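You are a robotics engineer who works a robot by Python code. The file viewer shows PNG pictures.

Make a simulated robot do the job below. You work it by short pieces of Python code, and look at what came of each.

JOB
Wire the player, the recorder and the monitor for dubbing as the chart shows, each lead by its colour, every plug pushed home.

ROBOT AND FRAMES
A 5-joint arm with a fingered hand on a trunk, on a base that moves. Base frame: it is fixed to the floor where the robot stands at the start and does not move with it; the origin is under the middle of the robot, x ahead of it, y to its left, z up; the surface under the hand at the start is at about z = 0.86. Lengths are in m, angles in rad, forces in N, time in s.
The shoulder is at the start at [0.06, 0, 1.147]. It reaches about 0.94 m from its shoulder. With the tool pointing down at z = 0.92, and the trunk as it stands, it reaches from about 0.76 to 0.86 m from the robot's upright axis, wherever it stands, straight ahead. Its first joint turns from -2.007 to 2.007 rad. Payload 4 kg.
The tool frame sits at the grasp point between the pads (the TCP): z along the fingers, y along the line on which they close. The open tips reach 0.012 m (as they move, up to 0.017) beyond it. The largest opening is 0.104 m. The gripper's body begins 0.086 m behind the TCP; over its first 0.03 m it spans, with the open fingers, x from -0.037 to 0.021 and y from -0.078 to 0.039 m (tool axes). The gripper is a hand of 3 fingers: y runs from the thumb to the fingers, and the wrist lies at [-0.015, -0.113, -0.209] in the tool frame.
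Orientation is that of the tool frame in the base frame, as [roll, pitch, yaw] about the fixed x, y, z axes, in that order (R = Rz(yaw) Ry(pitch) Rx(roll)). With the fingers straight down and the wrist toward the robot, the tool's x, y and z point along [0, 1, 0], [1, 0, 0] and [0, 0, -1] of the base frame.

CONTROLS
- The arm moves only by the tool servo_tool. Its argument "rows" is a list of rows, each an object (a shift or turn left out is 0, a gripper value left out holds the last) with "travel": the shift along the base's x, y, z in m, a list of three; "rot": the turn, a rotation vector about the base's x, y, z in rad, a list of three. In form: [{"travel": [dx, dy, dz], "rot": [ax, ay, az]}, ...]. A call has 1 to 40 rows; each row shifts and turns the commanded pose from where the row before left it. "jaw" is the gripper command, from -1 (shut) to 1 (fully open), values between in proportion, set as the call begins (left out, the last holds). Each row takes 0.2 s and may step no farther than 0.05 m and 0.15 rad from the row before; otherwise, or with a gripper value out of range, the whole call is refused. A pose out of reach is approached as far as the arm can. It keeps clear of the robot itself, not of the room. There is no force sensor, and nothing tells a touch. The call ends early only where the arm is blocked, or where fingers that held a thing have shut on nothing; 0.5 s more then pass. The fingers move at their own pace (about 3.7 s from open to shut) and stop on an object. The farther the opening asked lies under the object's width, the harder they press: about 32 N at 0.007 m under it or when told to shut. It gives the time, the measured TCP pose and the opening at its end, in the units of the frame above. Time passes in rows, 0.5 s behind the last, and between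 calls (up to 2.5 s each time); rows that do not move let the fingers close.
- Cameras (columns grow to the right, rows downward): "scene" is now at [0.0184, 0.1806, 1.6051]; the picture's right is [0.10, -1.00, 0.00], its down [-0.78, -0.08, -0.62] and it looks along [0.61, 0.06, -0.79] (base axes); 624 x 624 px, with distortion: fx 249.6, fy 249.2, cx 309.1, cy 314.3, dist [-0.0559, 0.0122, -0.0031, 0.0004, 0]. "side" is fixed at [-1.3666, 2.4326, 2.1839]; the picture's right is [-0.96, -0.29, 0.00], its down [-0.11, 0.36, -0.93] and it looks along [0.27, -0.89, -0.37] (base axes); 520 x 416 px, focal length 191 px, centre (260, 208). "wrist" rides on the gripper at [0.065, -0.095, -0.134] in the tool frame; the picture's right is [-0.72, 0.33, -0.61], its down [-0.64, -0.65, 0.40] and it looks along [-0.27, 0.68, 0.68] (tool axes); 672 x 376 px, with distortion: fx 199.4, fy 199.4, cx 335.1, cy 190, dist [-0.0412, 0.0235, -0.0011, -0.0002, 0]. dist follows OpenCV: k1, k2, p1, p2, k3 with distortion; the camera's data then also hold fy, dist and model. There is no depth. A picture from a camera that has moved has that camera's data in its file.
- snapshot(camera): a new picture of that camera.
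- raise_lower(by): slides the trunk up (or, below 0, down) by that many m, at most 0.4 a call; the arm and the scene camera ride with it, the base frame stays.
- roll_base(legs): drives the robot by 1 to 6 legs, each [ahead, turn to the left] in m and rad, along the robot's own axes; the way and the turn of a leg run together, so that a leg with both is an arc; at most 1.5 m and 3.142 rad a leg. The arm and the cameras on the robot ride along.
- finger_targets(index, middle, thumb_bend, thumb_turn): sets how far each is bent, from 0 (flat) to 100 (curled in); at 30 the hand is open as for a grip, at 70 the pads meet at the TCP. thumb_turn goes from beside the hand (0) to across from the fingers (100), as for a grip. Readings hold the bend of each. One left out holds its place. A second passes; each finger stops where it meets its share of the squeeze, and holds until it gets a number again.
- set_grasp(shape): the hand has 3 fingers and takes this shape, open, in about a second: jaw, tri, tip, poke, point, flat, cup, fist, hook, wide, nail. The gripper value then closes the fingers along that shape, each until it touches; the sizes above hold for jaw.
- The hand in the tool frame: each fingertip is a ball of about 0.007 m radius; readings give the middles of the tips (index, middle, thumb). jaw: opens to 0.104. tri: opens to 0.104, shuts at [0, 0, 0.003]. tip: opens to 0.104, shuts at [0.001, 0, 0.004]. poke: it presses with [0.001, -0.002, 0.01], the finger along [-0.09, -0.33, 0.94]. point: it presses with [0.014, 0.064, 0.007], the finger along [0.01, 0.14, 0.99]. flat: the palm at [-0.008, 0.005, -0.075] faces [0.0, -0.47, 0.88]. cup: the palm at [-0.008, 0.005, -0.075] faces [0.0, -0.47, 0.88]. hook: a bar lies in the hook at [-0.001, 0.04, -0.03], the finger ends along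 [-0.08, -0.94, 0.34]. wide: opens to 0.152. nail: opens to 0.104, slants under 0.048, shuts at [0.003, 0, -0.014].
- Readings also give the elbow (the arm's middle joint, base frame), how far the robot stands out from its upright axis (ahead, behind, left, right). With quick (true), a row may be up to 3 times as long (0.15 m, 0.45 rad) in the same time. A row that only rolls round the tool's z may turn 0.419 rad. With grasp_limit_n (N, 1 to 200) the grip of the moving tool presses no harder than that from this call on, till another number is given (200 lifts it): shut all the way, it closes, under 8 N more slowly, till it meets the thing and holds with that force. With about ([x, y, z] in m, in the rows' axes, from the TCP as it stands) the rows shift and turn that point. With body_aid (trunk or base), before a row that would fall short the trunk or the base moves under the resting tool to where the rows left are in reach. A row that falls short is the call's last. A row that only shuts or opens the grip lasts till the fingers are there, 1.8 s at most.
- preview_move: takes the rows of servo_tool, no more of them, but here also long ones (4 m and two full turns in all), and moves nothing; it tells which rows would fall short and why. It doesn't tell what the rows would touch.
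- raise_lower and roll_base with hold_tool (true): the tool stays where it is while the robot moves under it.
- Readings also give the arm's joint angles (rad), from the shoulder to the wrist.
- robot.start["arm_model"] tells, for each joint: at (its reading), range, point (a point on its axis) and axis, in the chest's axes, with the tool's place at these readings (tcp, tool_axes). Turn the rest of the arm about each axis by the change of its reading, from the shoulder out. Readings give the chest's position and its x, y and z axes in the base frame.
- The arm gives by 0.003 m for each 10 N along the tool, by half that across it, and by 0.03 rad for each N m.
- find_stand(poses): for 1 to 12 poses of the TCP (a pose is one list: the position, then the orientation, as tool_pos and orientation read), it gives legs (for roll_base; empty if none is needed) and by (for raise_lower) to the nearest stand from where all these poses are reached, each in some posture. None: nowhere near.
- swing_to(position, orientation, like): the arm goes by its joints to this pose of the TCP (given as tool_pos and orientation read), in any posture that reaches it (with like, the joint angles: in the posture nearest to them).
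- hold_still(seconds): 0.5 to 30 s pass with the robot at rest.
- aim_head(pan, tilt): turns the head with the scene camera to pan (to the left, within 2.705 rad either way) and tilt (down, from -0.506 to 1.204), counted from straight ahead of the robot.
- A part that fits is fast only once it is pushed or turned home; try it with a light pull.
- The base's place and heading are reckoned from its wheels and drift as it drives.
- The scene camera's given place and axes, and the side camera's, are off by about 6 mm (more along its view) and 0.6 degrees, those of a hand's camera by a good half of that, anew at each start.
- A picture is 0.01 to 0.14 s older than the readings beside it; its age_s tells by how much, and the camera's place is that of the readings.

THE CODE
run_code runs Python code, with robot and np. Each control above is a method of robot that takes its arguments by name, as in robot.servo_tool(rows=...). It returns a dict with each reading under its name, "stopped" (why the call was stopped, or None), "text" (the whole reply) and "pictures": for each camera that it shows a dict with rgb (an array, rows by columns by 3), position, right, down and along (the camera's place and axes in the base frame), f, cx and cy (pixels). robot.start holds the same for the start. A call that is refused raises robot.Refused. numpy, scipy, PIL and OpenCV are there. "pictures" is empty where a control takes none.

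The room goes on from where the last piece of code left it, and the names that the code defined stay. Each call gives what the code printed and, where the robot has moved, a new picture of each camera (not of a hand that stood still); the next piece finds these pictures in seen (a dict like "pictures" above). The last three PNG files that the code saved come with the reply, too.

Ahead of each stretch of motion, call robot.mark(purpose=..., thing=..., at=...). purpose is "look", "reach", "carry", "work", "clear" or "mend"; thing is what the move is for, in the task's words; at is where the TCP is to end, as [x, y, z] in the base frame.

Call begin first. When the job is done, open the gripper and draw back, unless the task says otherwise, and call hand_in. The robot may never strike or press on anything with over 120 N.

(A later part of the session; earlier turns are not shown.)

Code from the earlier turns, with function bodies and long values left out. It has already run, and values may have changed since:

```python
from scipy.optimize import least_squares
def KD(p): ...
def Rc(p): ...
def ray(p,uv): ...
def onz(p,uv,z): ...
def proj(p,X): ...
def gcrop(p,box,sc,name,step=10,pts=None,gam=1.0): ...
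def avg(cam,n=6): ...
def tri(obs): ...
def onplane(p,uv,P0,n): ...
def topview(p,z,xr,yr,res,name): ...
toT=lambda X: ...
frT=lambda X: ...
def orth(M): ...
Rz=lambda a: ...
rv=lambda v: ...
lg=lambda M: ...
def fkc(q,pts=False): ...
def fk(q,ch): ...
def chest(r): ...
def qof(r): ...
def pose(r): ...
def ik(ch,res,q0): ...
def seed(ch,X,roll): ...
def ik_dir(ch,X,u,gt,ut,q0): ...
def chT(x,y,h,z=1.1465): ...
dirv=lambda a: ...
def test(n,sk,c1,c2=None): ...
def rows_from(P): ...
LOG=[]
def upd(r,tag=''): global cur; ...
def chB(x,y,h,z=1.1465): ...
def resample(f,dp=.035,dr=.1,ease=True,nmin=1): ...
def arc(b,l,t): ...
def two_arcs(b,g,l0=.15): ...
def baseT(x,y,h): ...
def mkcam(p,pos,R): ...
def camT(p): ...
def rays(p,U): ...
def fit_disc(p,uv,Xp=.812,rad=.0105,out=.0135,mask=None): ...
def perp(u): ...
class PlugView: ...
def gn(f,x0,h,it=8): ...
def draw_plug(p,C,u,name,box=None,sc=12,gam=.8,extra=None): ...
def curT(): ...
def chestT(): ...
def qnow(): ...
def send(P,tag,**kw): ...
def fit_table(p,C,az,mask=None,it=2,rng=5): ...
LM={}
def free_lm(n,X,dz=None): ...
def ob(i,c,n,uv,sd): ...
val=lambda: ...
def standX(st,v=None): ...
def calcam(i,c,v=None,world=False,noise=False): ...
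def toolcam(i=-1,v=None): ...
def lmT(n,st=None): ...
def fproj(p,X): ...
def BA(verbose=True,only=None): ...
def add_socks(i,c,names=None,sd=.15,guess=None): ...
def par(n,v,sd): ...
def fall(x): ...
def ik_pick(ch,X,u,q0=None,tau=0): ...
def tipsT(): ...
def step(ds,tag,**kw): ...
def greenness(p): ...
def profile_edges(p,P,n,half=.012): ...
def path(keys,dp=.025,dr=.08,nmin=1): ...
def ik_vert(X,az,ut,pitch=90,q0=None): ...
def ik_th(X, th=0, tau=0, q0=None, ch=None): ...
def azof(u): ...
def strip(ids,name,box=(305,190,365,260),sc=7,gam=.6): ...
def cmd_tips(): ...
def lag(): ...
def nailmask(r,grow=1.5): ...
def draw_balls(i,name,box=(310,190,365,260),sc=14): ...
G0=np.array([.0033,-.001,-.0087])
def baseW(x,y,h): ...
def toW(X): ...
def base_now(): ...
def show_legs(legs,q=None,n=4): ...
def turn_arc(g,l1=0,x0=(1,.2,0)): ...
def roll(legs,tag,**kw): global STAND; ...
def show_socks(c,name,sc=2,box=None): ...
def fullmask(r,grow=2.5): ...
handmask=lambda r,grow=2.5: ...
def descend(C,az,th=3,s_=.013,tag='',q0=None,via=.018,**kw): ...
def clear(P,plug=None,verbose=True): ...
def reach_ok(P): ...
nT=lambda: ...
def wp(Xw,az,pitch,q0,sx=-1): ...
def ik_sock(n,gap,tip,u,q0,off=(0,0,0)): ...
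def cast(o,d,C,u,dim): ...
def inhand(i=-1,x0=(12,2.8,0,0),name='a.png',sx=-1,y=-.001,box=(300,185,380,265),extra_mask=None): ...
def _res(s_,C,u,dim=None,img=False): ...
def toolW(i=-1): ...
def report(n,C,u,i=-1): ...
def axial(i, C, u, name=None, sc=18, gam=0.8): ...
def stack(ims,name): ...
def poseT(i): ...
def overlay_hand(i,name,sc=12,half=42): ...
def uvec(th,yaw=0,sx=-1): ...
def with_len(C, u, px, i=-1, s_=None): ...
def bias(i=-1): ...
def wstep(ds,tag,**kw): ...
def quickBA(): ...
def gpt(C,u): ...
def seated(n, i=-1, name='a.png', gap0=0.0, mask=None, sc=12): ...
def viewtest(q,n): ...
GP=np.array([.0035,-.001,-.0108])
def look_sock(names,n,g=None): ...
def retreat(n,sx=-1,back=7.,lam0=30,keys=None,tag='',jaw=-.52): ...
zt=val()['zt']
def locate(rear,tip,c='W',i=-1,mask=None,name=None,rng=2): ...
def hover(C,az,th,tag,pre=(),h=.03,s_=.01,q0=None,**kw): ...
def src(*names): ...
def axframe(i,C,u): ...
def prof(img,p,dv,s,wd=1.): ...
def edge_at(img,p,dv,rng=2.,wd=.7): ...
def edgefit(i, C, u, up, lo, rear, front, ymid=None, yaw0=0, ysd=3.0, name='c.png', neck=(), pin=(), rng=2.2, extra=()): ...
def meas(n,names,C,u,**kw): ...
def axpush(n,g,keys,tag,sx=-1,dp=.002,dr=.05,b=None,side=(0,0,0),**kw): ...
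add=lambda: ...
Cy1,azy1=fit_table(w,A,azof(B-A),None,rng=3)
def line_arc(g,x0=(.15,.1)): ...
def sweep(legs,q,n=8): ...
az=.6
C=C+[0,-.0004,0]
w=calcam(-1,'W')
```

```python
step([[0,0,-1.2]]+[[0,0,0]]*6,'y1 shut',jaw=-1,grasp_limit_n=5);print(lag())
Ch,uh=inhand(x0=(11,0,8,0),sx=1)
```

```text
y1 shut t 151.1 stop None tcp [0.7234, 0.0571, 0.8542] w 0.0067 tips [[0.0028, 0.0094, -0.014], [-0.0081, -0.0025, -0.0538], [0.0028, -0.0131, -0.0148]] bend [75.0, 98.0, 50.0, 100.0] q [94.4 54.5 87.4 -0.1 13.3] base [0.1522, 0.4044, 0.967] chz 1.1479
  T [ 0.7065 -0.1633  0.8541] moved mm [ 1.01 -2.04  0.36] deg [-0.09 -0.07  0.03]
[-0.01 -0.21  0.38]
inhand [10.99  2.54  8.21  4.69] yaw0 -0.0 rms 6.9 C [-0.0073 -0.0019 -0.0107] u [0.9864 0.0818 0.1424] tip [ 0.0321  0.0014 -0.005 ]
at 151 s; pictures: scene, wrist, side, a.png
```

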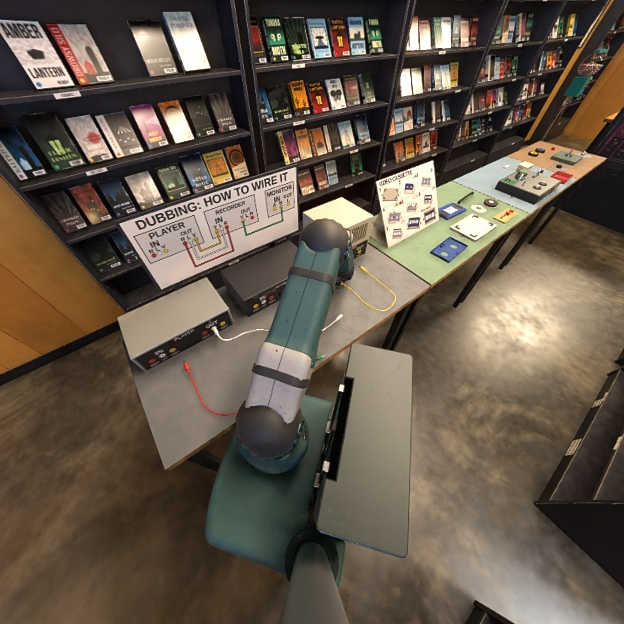

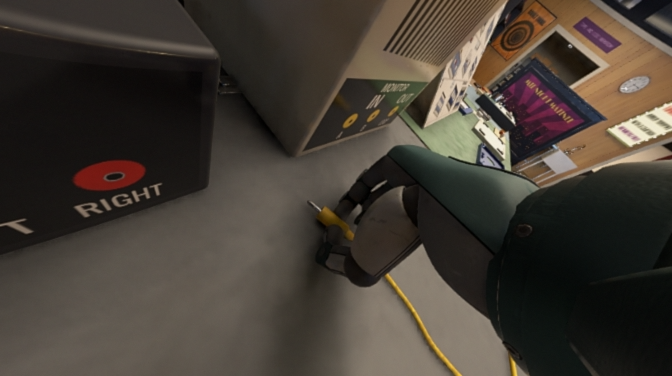

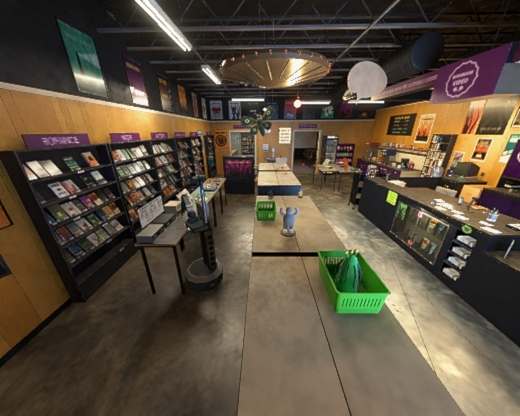

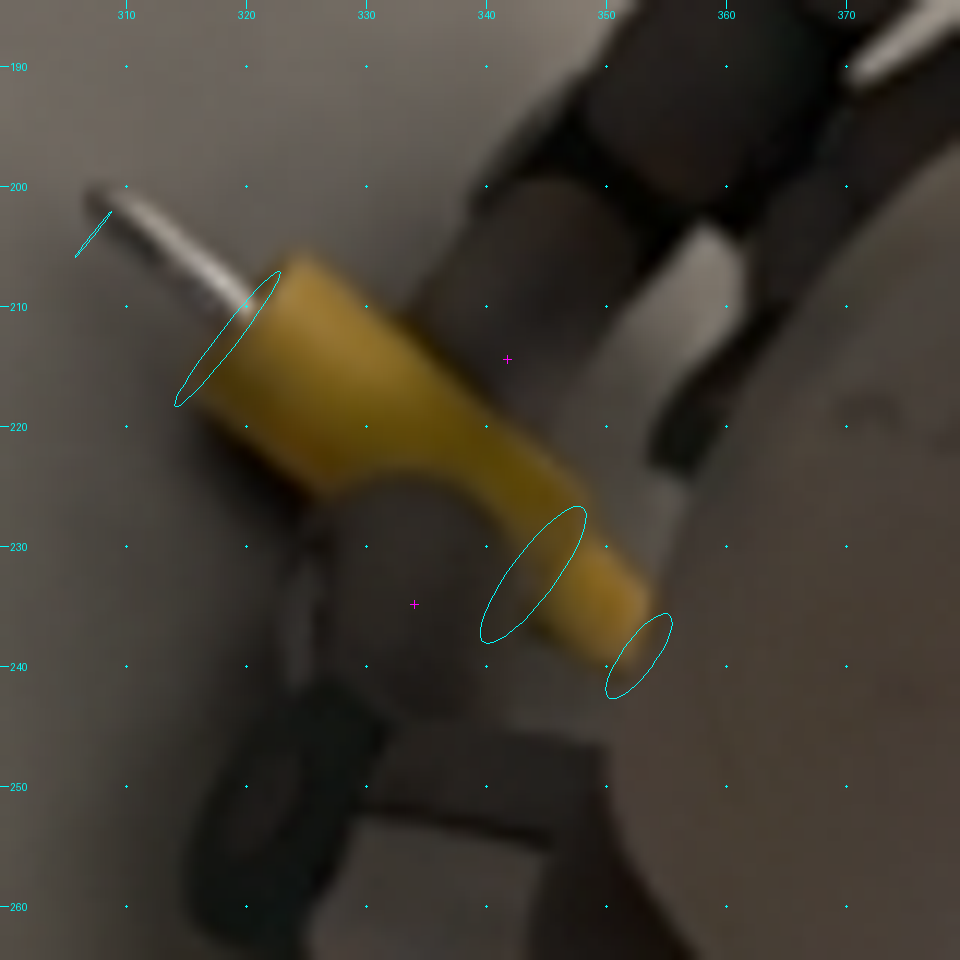

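```python
p,R=curT();X=p+R@G0;q0=qnow();pit=np.degrees(q0[1:4].sum())-90
q1=wp(toW(X)+[0,0,.018],azof(R[:,0])-azof(nT()),pit,q0,1)
q2=wp([.722,-.095,.895],36,53,q1,1)
q3=wp([.685,.05,.90],47,53,q2,1)
q4=wp([.665,.22,.905],52,62,q3,1)
q5=wp([.70,.318,.916],20,78,q4,1)
u0=uvec(3,1,1);tip0=GP+u0*.029
q6=ik_sock('pV',.012,tip0,uvec(5,1,1),q5,off=[0,0,.001])
for q in(q1,q2,q3,q4,q5,q6):
    p_,R_=fk(q,chestT());print(np.degrees(q).round(1),'plug pitch',np.degrees(np.arcsin((R_@u0)[2])).round(1),toW(p_+R_@G0))
P=path([q1,q2,q3,q4,q5,q6],dp=.024,dr=.11);print(len(P),clear(P,plug=1),reach_ok(P))
print(np.array([toW(p+R@G0) for p,R in P]))
```

```text
[94.6 52.3 88.3  1.  12.9] plug pitch 5.0 [ 0.7406 -0.1581  0.8812]
[ 92.1  43.7 101.9  -2.7  -0.1] plug pitch -3.1 [ 0.722 -0.095  0.895]
[ 85.1  30.4 129.7 -17.   -5. ] plug pitch -6.0 [0.685 0.05  0.9  ]
[ 69.4  19.7 146.5 -14.2   7.6] plug pitch 0.4 [0.665 0.22  0.905]
[ 54.6  18.9 140.    9.1  54. ] plug pitch 6.6 [0.7   0.318 0.916]
[ 49.4  29.4 124.2  21.7  80.8] plug pitch 1.6 [0.773  0.3339 0.8982]
clear {'player': (12, 32, 23), 'rec': (44, 32, 15), 'mon': (51, 0, 2), 'table': (1, 0, 0), 'pL': (17, 32, 7), 'oV': (52, 10, 23)}
33 0.012105397460783653 True
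[[ 0.7409 -0.1579  0.8632]
 [ 0.7408 -0.1581  0.8746]
 [ 0.7397 -0.1554  0.8846]
 [ 0.7363 -0.1443  0.8886]
 [ 0.7326 -0.1317  0.891 ]
 [ 0.7284 -0.1176  0.8929]
 [ 0.7239 -0.1019  0.8945]
 [ 0.7192 -0.0851  0.8956]
 [ 0.7138 -0.0663  0.8966]
 [ 0.7079 -0.0459  0.8974]
 [ 0.7017 -0.0236  0.8981]
 [ 0.6954  0.0004  0.8987]
 [ 0.6895  0.026   0.8993]
 [ 0.6845  0.0529  0.9001]
 [ 0.68    0.0809  0.9009]
 [ 0.6756  0.1095  0.9016]
 [ 0.6716  0.1384  0.9022]
 [ 0.6682  0.1674  0.903 ]
 [ 0.6658  0.1959  0.9039]
 [ 0.6651  0.2237  0.9052]
 [ 0.668   0.2501  0.9076]
 [ 0.6734  0.2714  0.9102]
 [ 0.6792  0.2875  0.9124]
 [ 0.6853  0.3001  0.9141]
 [ 0.6916  0.3099  0.9154]
 [ 0.6983  0.3168  0.916 ]
 [ 0.706   0.3213  0.9156]
 [ 0.716   0.3253  0.9139]
 [ 0.7275  0.3286  0.9113]
 [ 0.7396  0.3311  0.9081]
 [ 0.7512  0.3327  0.9048]
 [ 0.7623  0.3336  0.9015]
 [ 0.773   0.3339  0.8982]]
at 151 s; pictures: scene, wrist, side
```

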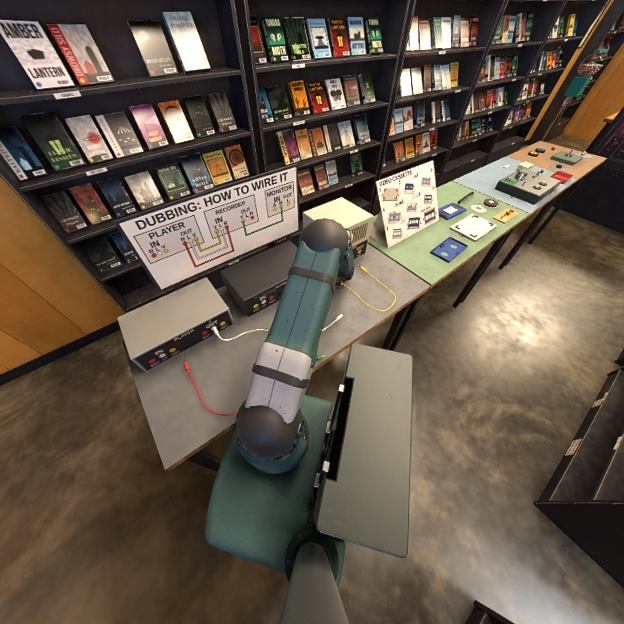

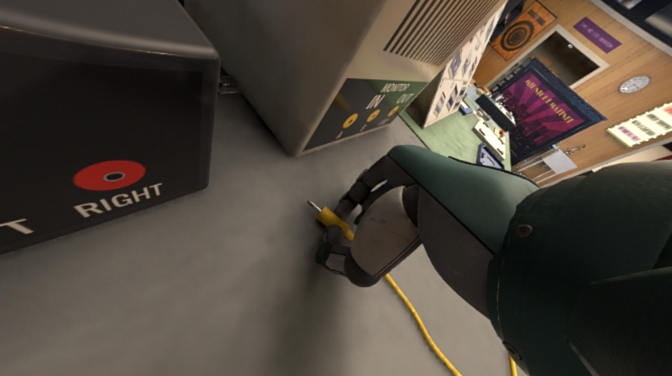

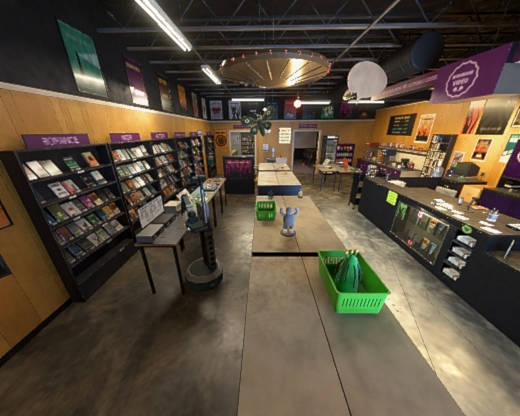

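```python
q3=wp([.695,.05,.90],45,56,q2,1);q4=wp([.68,.22,.905],48,65,q3,1);q5=wp([.708,.32,.916],18,79,q4,1)
P=path([q1,q2,q3,q4,q5,q6],dp=.022,dr=.11);print(np.degrees(q4),len(P));assert clear(P,plug=1)>.008 and reach_ok(P)
robot.mark(purpose='carry',thing='yellow lead, first plug, to player OUT VIDEO',at=frT(P[-1][0]).tolist())
send(P,'y1 carry',jaw=-1,grasp_limit_n=7)
Ch,uh=inhand(x0=(11,0,0,0),sx=1);show_socks('W','b.png');axial(-1,Ch,uh).save('c.png')
```

```text
[ 68.535   20.8958 142.5254  -8.4212  12.6844] 34
clear {'player': (12, 33, 23), 'rec': (44, 33, 15), 'mon': (51, 0, 2), 'table': (1, 0, 0), 'pL': (17, 33, 7), 'oV': (45, 13, 2)}
y1 carry t 158.1 stop None tcp [0.6022, 0.5392, 0.8904] w 0.0045 tips [[0.0033, 0.0083, -0.0132], [-0.0081, -0.0023, -0.0579], [0.0018, -0.0133, -0.015]] bend [75.0, 100.0, 50.0, 100.0] q [ 49.5  29.4 124.1  22.   80.5] base [0.1522, 0.4044, 0.967] chz 1.1478
  n 33 T [0.7355 0.3351 0.8915] err mm [-1.57  0.13  1.15] deg [-0.14  0.02  0.18]
inhand [ 9.13 -1.81  4.17  1.62] yaw0 -4.0 rms 8.6 C [-0.0056 -0.0013 -0.0142] u [0.997  0.0283 0.0727] tip [ 0.0343 -0.0001 -0.0113]
W {'pR': [241.5, 262.5], 'pL': [269.1, 227.0], 'pV': [295.4, 193.2], 'rV': [386.4, 77.3], 'rL': [405.9, 52.5], 'rR': [424.4, 28.9]}
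-1 model length px 32.15 a [345.2432 229.5025] d [-0.7901 -0.613 ]
at 158 s; pictures: scene, wrist, side, a.png, b.png, c.png
```

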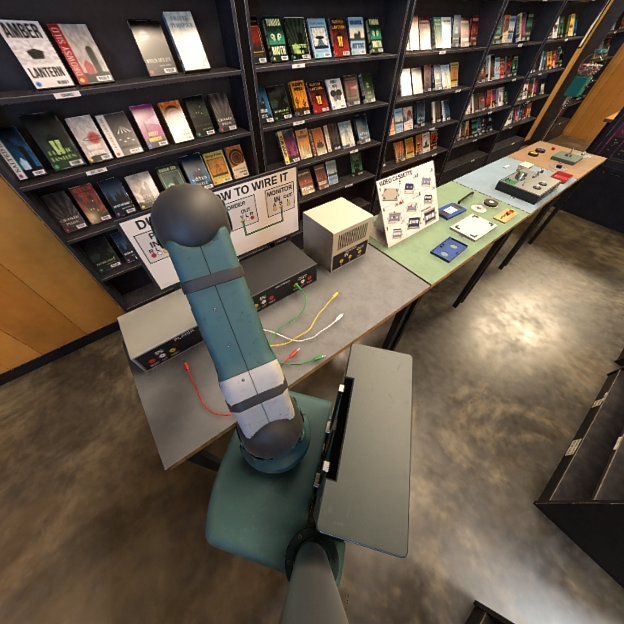

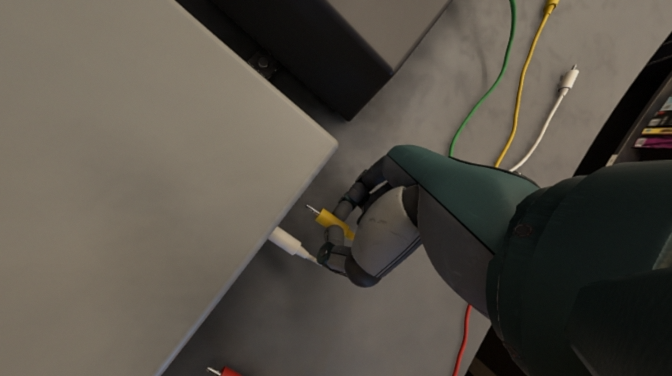

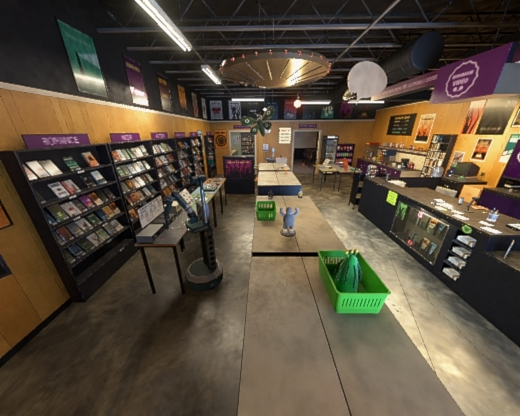

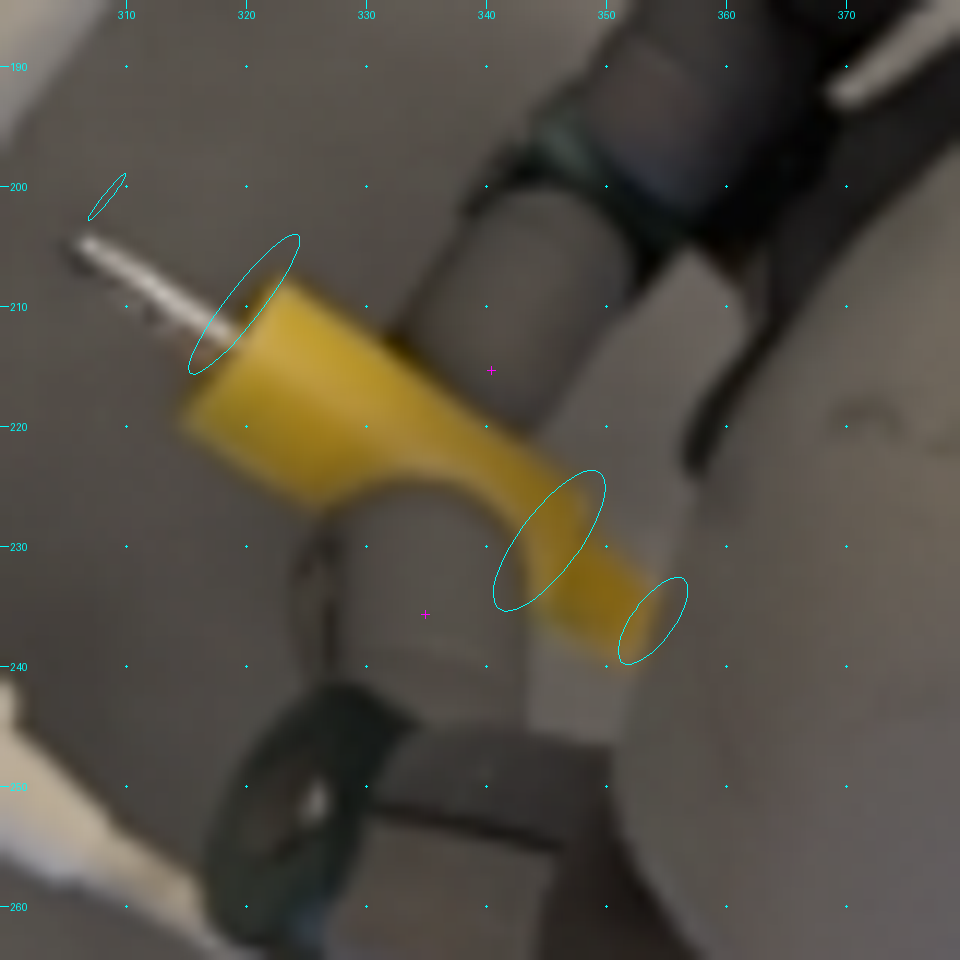

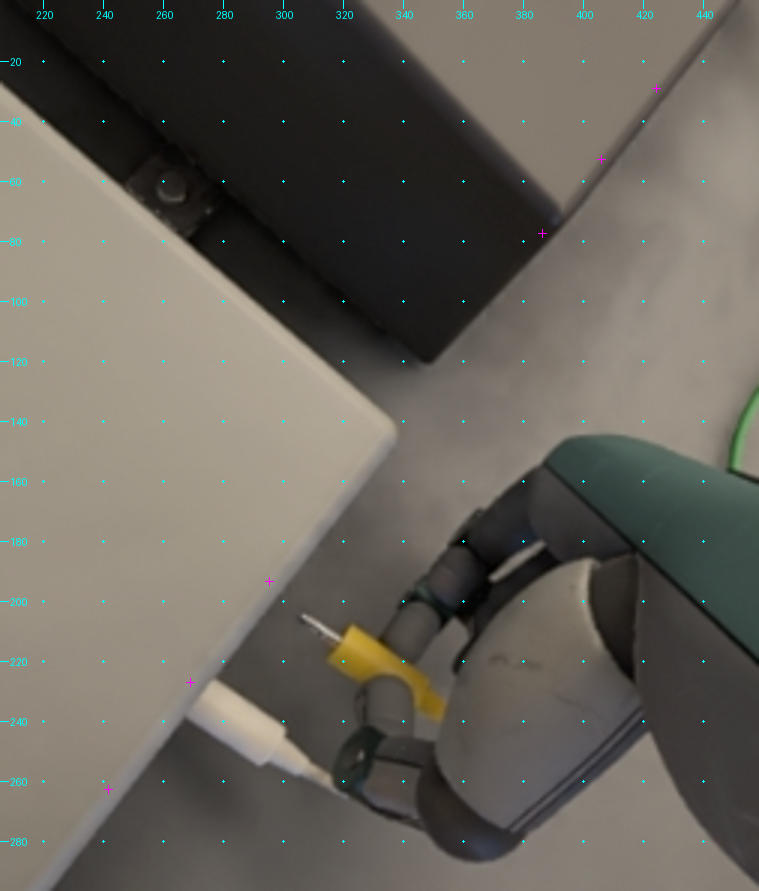

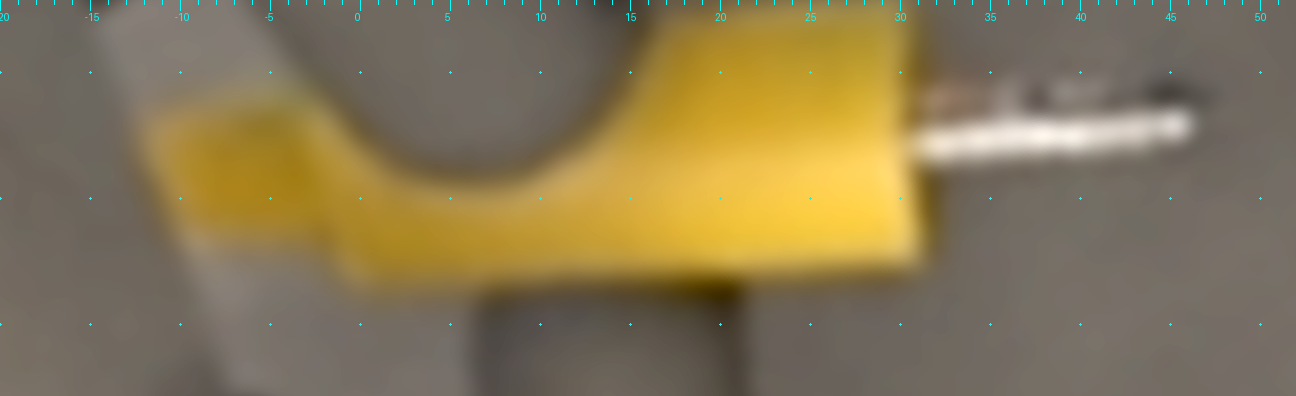

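```python
def ray(tc,uv):
    f=lambda x:proj(tc,tc['position']+tc['along']+tc['right']*x[0]+tc['down']*x[1])-np.array(uv,float)
    x=least_squares(f,[0,0]).x;d=tc['along']+tc['right']*x[0]+tc['down']*x[1];return d/np.linalg.norm(d)
def from_px(i,rear,tip,sx,yaw=None,theta=None,ymid=None):
    tc=toolcam(i);ft=np.array(LOG[i]['r']['fingertips']);ymid=(ft[0,1]+ft[2,1])/2+.0005 if ymid is None else ymid
    def mk(x):v=uvec(x[2],x[3],sx);return np.array([.0035,ymid,x[1]*1e-3])-v*x[0]*1e-3,v
    def rs(x):
        c,v=mk(x);return np.r_[proj(tc,c)-rear,proj(tc,c+v*.04)-tip,(x[3]-yaw)*5 if yaw is not None else (x[2]-theta)*5]
    r=least_squares(rs,[10,-11,0,0]);print(r.x.round(2),r.fun.round(2));return mk(r.x)
C66,u66=from_px(66,[344,230.8],[305.6,204.8],1,yaw=0)
C65,u65=from_px(65,[345,231.2],[307,200],1,theta=8)
C64,u64=from_px(64,[344,234.3],[314.8,197],1,theta=7.5)
stack([axial(64,C64,u64),axial(65,C65,u65),axial(66,C66,u66)],'a.png')
```

```text
[  9.52 -11.33   7.59  -0.  ] [ 0.08  0.12 -0.09 -0.08 -0.01]
[  8.92 -12.54   8.     6.42] [-0.7  -0.78  0.84  0.54  0.02]
[ 11.35 -10.88   7.5   21.89] [-0.16 -0.33  0.24  0.29 -0.  ]
64 model length px 32.84 a [343.8406 233.9687] d [-0.6179 -0.7863]
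65 model length px 32.77 a [344.3021 230.4174] d [-0.7738 -0.6334]
66 model length px 32.22 a [344.0782 230.9219] d [-0.8274 -0.5616]
at 158 s; pictures: a.png
```

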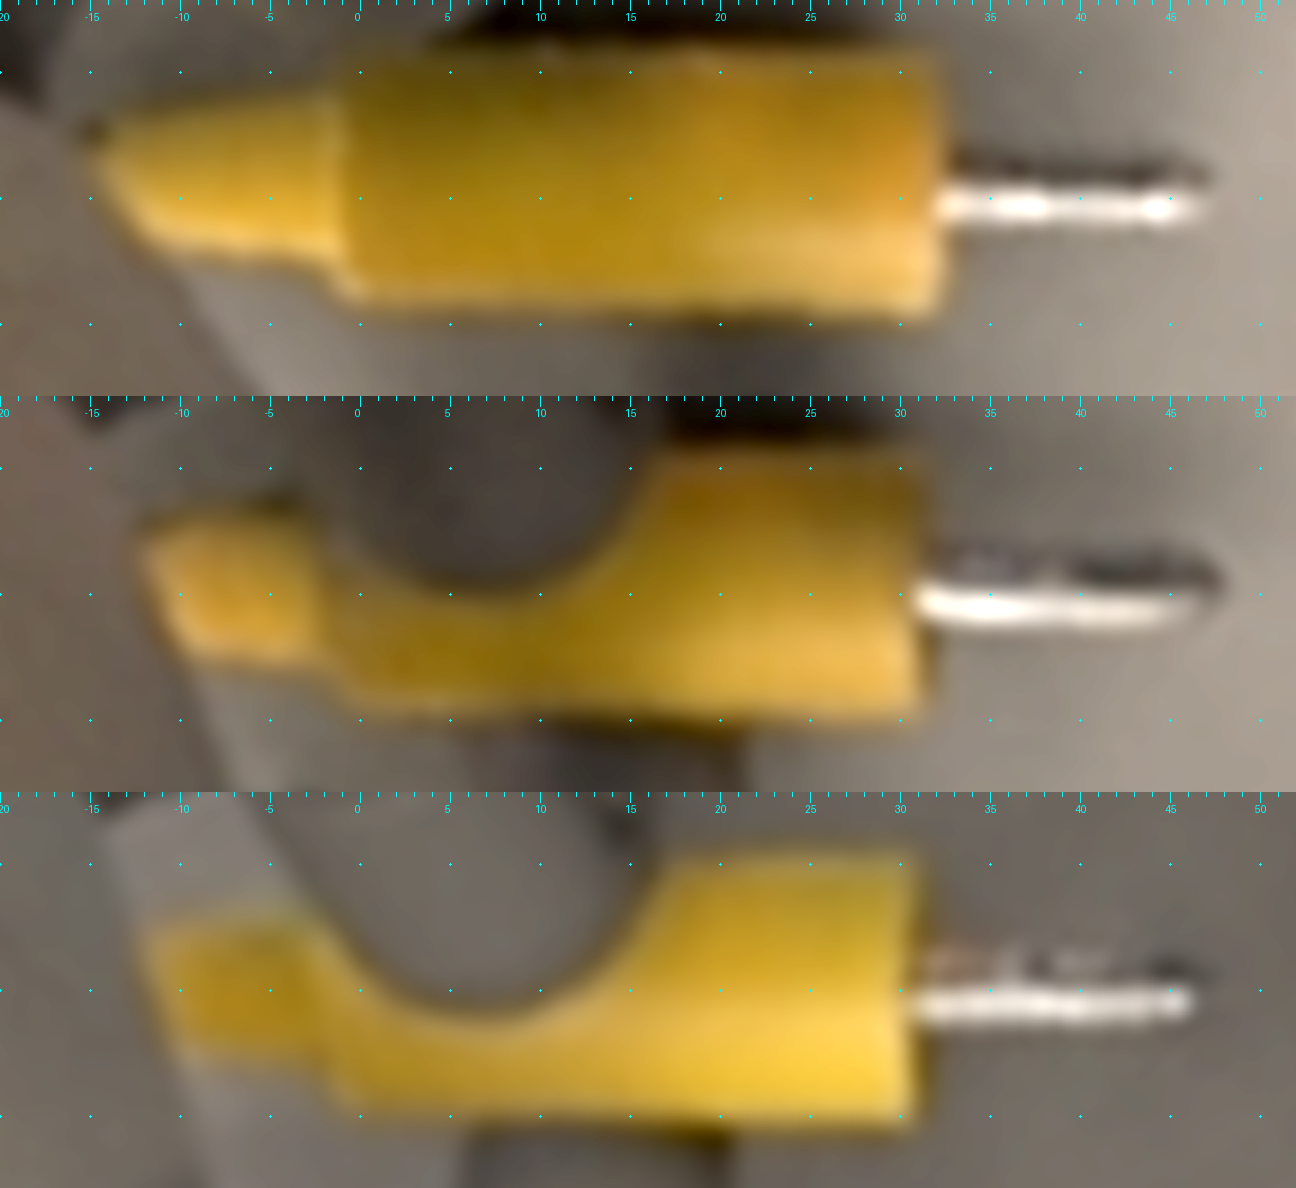

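```python
tc,a,d,n=axframe(66,C66,u66)
Ch,uh=from_px(66,np.array([344,230.8])-.3*n,np.array([305.6,204.8])-.3*n,1,yaw=-1.5);report('pV',Ch,uh)
def neighbour(nm,i=-1,name='b.png',ts=(5,10,15,20,25)):
    # where a seated plug shows against where it should: shift along and across its axis, in mm
    p,R=toolW(i);u=R.T@[1,0,0];C=R.T@(LM[nm](val())-p)-u*.028;tc,a,d,n=axframe(i,C,u);k=np.linalg.norm(C-tc['position'])/199.4*1e3;hw=6/k
    E=np.array([[edge_at(tc['rgb'],a+d*t+n*sg*hw,n,3)[0] for sg in(-1,1)] for t in ts])
    Xn=R@(tc['right']*n[0]+tc['down']*n[1]);print(nm,'edges',E.round(2).tolist(),'side mm',(np.median(E.mean(1))*k).round(2),'along',Xn.round(2),'mm/px',k.round(3))
    axial(i,C,u).save(name);return np.median(E.mean(1))*k*Xn*1e-3
sh=neighbour('pL');neighbour('pL',46,'a.png',ts=(3,7,11,15));neighbour('oV',60,'c.png',ts=(3,7,11,15))
print(lag(),bias()*1e3)
p,R=fk(qnow(),chestT());print((p-curT()[0])*1e3)
```

```text
[  9.61 -10.99   5.74  -1.5 ] [-0.04 -0.08  0.05  0.05  0.  ]
tip - socket mm [-12.21   2.86   2.54] yaw 2.6 pitch 0.9 | by readings [-12.21   2.86   2.54]
pL edges [[-2.95, -1.3], [-2.95, -1.4], [-2.95, -1.35], [-2.95, -1.3], [-2.95, -1.35]] side mm -1.86 along [ 0.06 -0.99  0.14] mm/px 0.867
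-1 model length px 34.34 a [297.3651 246.5495] d [-0.8224 -0.569 ]
pL edges [[0.55, 0.6], [0.1, 0.45], [0.1, 0.55], [-0.0, 0.5]] side mm 0.37 along [ 0.06 -0.99 -0.12] mm/px 1.23
46 model length px 22.4 a [296.2193 217.2557] d [0.8034 0.5954]
oV edges [[-0.0, 0.2], [0.2, 0.2], [1.7, 0.3], [0.2, 0.35]] side mm 0.29 along [ 0.06 -0.99 -0.13] mm/px 1.218
60 model length px 22.58 a [296.7185 217.9944] d [0.8034 0.5954]
[-1.07  0.4   1.53] [0. 0. 0.]
[-0.0073 -0.0365  0.    ]
at 158 s; pictures: scene, wrist, side, b.png, a.png, c.png
```

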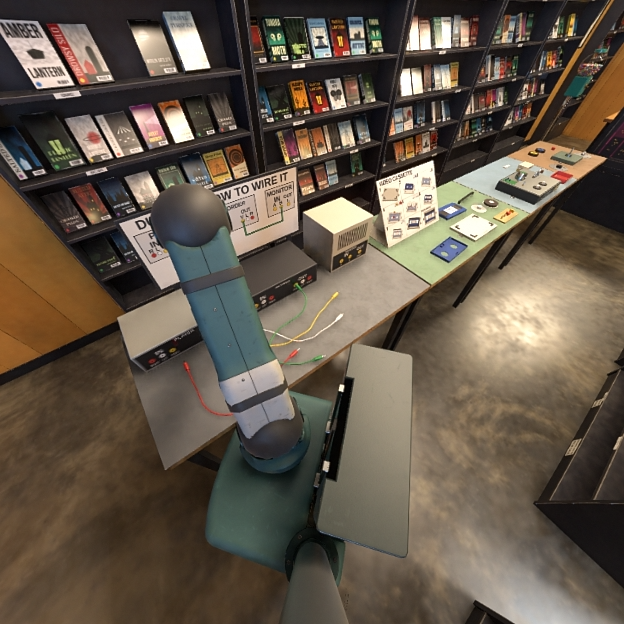

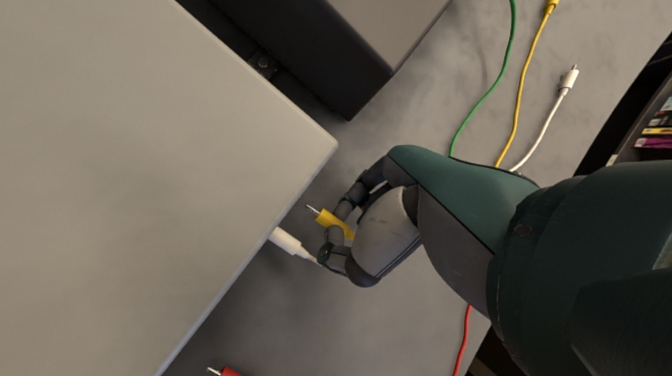

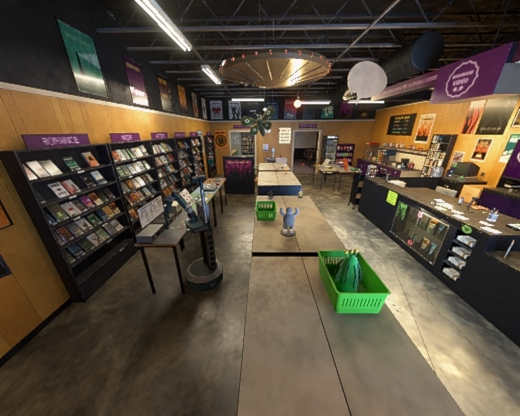

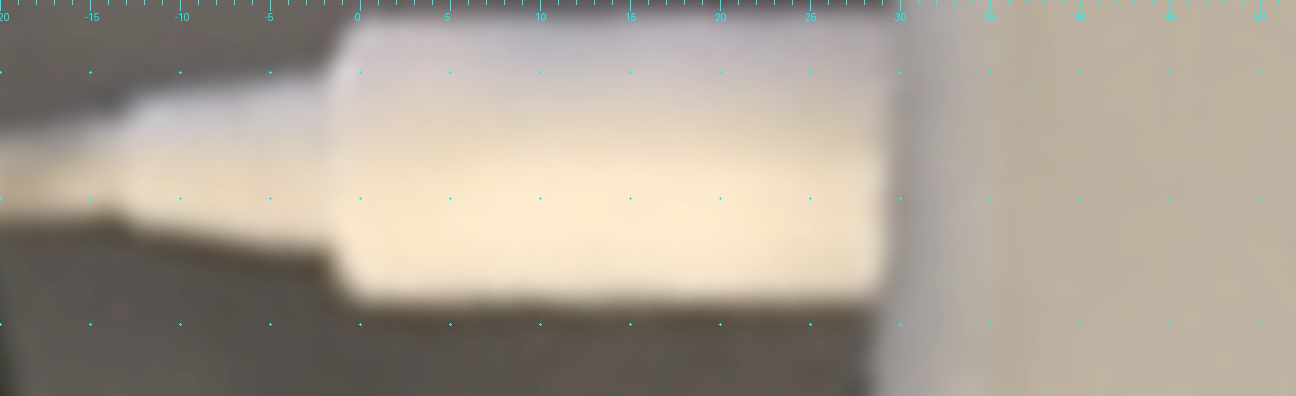

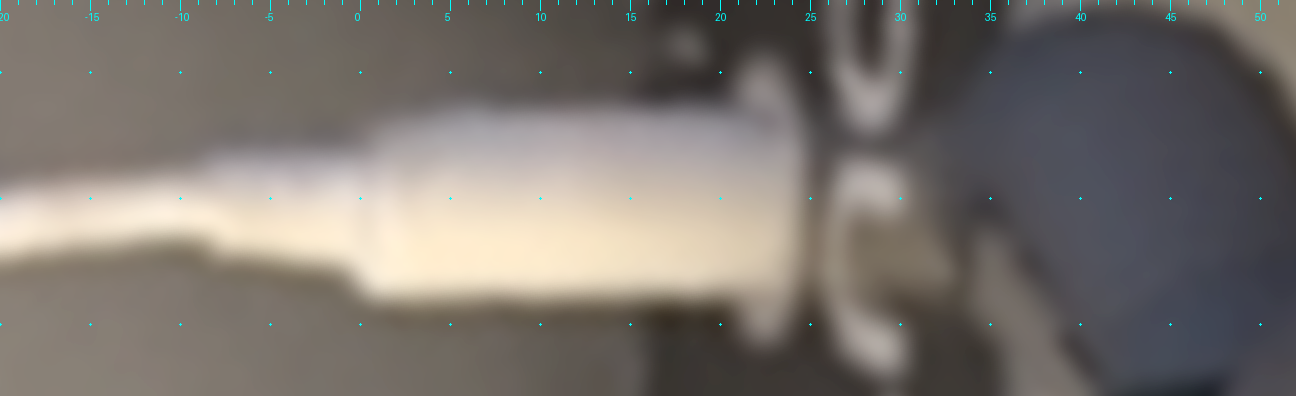

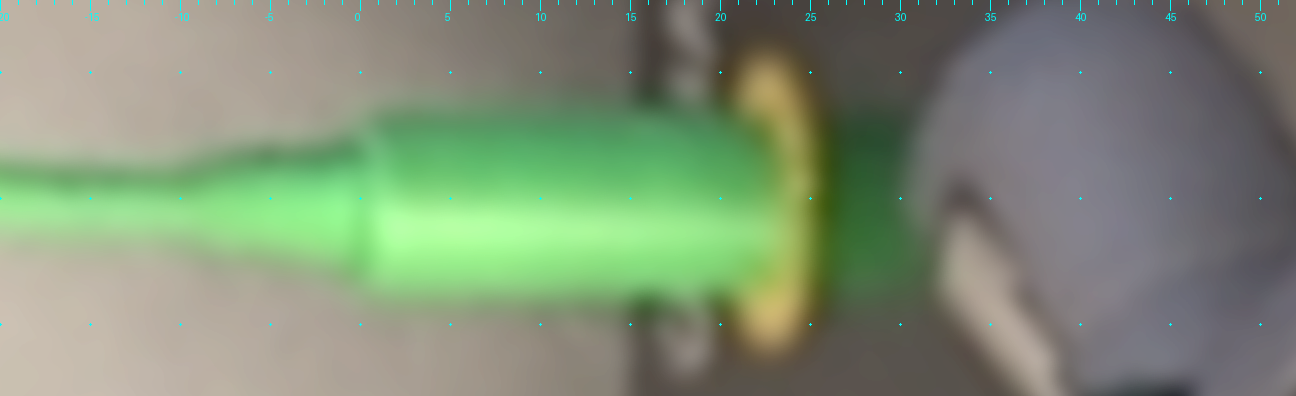

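```python
tip=Ch+uh*.04;b=np.array([0,-.0019,-.0005])
qa=ik_sock('pV',.007,tip,uvec(7,-1,1),qnow(),off=-b);qb=ik_sock('pV',.002,tip,uvec(8,-1.5,1),qa,off=-b)
P=path([qa,qb],dp=.004,dr=.04);print(np.degrees(qb),len(P));assert clear(P)>.002 and reach_ok(P)
send(P,'y1 near');print(lag());report('pV',Ch,uh)
def neighbour(nm,i=-1,name='b.png',ts=(5,10,15,20,25),l0=0):
    p,R=toolW(i);u=R.T@[1,0,0];C=R.T@(LM[nm](val())-p)-u*.028;tc,a,d,n=axframe(i,C,u);w=np.cross(u,C-tc['position']);w/=np.linalg.norm(w)
    hw=(proj(tc,C+w*.006)-proj(tc,C-w*.006))@n/2;w*=np.sign(hw);hw=abs(hw);k=6/hw
    E=l0+np.array([[edge_at(tc['rgb'],a+d*t+n*(l0+sg*hw),n,3)[0] for sg in(-1,1)] for t in ts]);s=np.median(E.mean(1))*k*(R@w)
    print(nm,'edges',E.round(2).tolist(),'=> hand bias mm',(-s).round(2))
    axial(i,C,u).save(name);return -s*1e-3
sh=neighbour('pL',l0=-2);stack([axial(66,Ch,uh),axial(-1,Ch,uh)],'a.png')
```

```text
[ 48.8676  29.9431 123.6835  20.79    85.1792] 5
clear {'player': (23, 4, 8), 'rec': (42, 4, 15), 'table': (26, 4, 1), 'pL': (14, 4, 7)}
y1 near t 159.3 stop None tcp [0.6134, 0.5448, 0.8864] w 0.0045 tips [[0.0033, 0.0083, -0.0132], [-0.0081, -0.0023, -0.0579], [0.0018, -0.0133, -0.015]] bend [75.0, 100.0, 50.0, 100.0] q [ 48.9  30.4 123.   21.3  85.2] base [0.1522, 0.4044, 0.967] chz 1.1478
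  n 4 T [0.7466 0.3362 0.8879] err mm [ 0.37 -0.3  -1.01] deg [-0.03  0.17  0.18]
[-0.61  0.09  0.54]
tip - socket mm [-1.57  1.7  -0.6 ] yaw -1.2 pitch 1.6 | by readings [-1.57  1.7  -0.6 ]
pL edges [[-0.5, -0.6], [-0.65, -0.45], [-1.0, -0.55], [-1.1, -0.45], [-0.95, -0.85]] => hand bias mm [-0.   -0.59 -0.13]
-1 model length px 34.13 a [310.5801 255.5866] d [-0.86   -0.5103]
66 model length px 31.84 a [343.787  230.9716] d [-0.829  -0.5593]
-1 model length px 31.84 a [343.787  230.9716] d [-0.829  -0.5593]
at 159 s; pictures: scene, wrist, side, b.png, a.png
```

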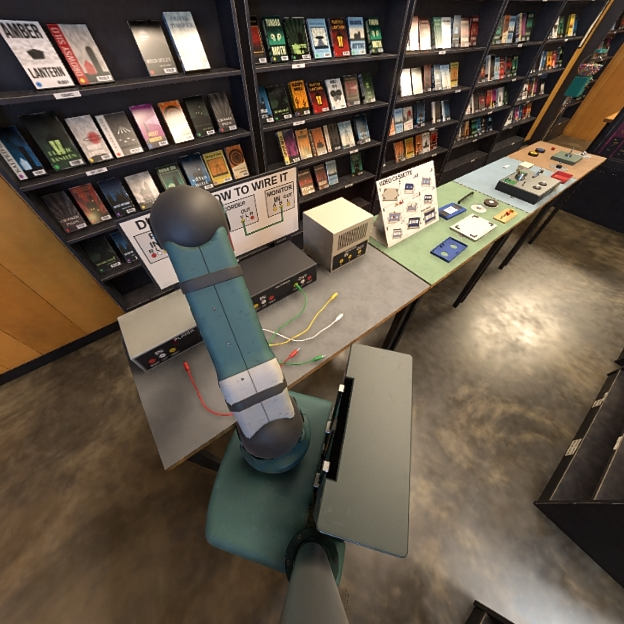

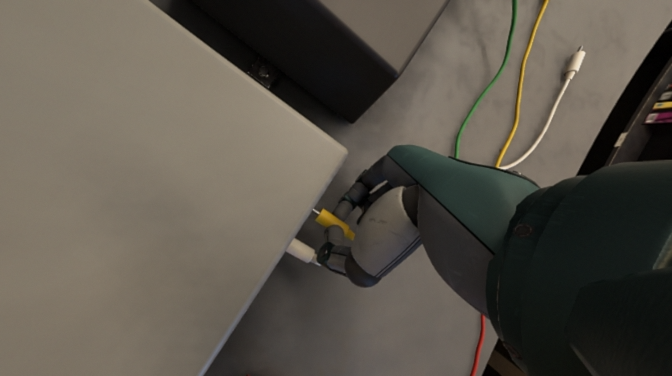

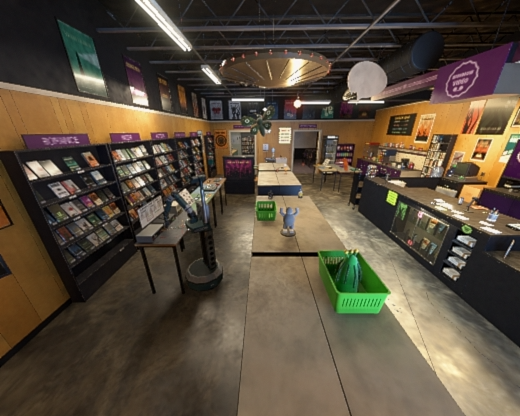

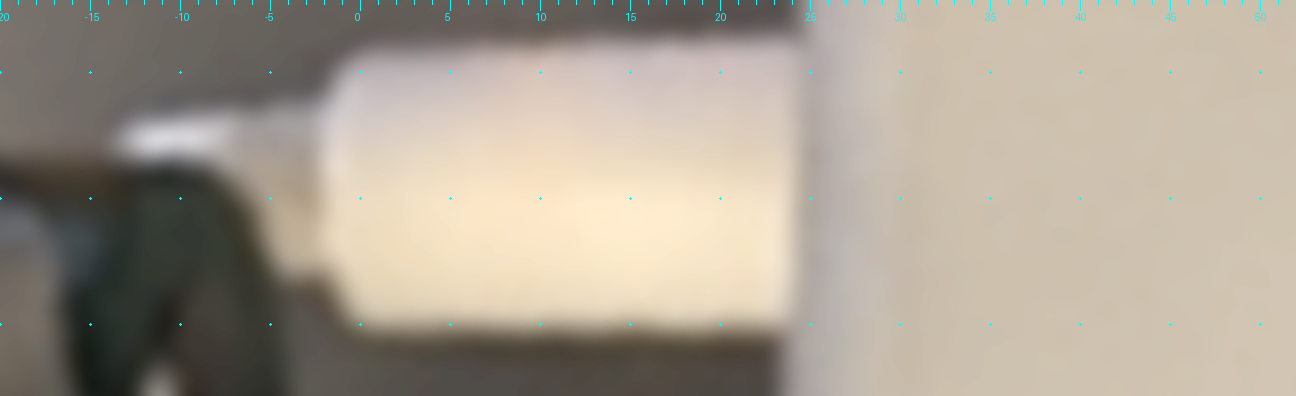

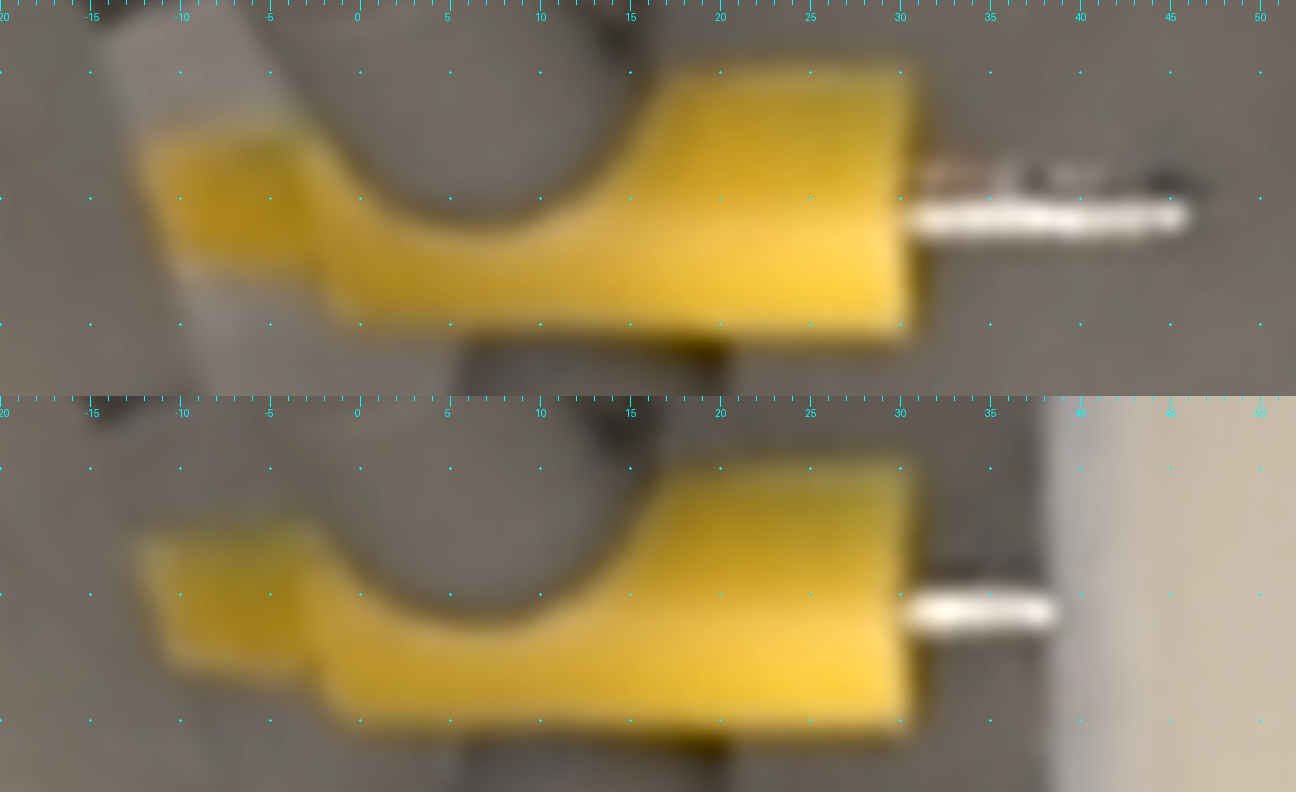

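```python
robot.mark(purpose='work',thing='yellow plug into player OUT VIDEO',at=frT(curT()[0]+nT()*.012).tolist())
wstep([[.5,-.9,.5],[1.5,-.1,.1],[1.7,0,0],[1.7,0,0]],'y1 start',jaw=-1,grasp_limit_n=9);print(lag());report('pV',Ch,uh)
sh=neighbour('pL',l0=-1,ts=(8,11,14,17));stack([axial(-2,Ch,uh),axial(-1,Ch,uh)],'a.png')
```

```text
y1 start t 160.3 stop None tcp [0.6142, 0.5442, 0.8878] w 0.0047 tips [[0.0033, 0.0083, -0.0132], [-0.0081, -0.0023, -0.0579], [0.0011, -0.0125, -0.0151]] bend [75.0, 100.0, 50.0, 100.0] q [ 48.8  30.7 122.4  21.8  85.2] base [0.1521, 0.4044, 0.967] chz 1.146
  T [0.7482 0.3363 0.8877] moved mm [ 1.58  0.12 -0.23] deg [ 0.01  0.08 -0.03]
[-4.33  0.81 -0.42]
tip - socket mm [ 0.02  1.79 -0.88] yaw -1.2 pitch 1.6 | by readings [ 0.02  1.79 -0.88]
pL edges [[-1.4, -1.15], [-1.6, -1.2], [-1.55, -1.1], [-1.45, -1.2]] => hand bias mm [ 0.   -1.02 -0.22]
-1 model length px 34.04 a [312.321  256.5281] d [-0.8606 -0.5094]
-2 model length px 31.84 a [343.787  230.9716] d [-0.829  -0.5593]
-1 model length px 31.84 a [343.787  230.9716] d [-0.829  -0.5593]
at 160 s; pictures: scene, wrist, side, b.png, a.png
```

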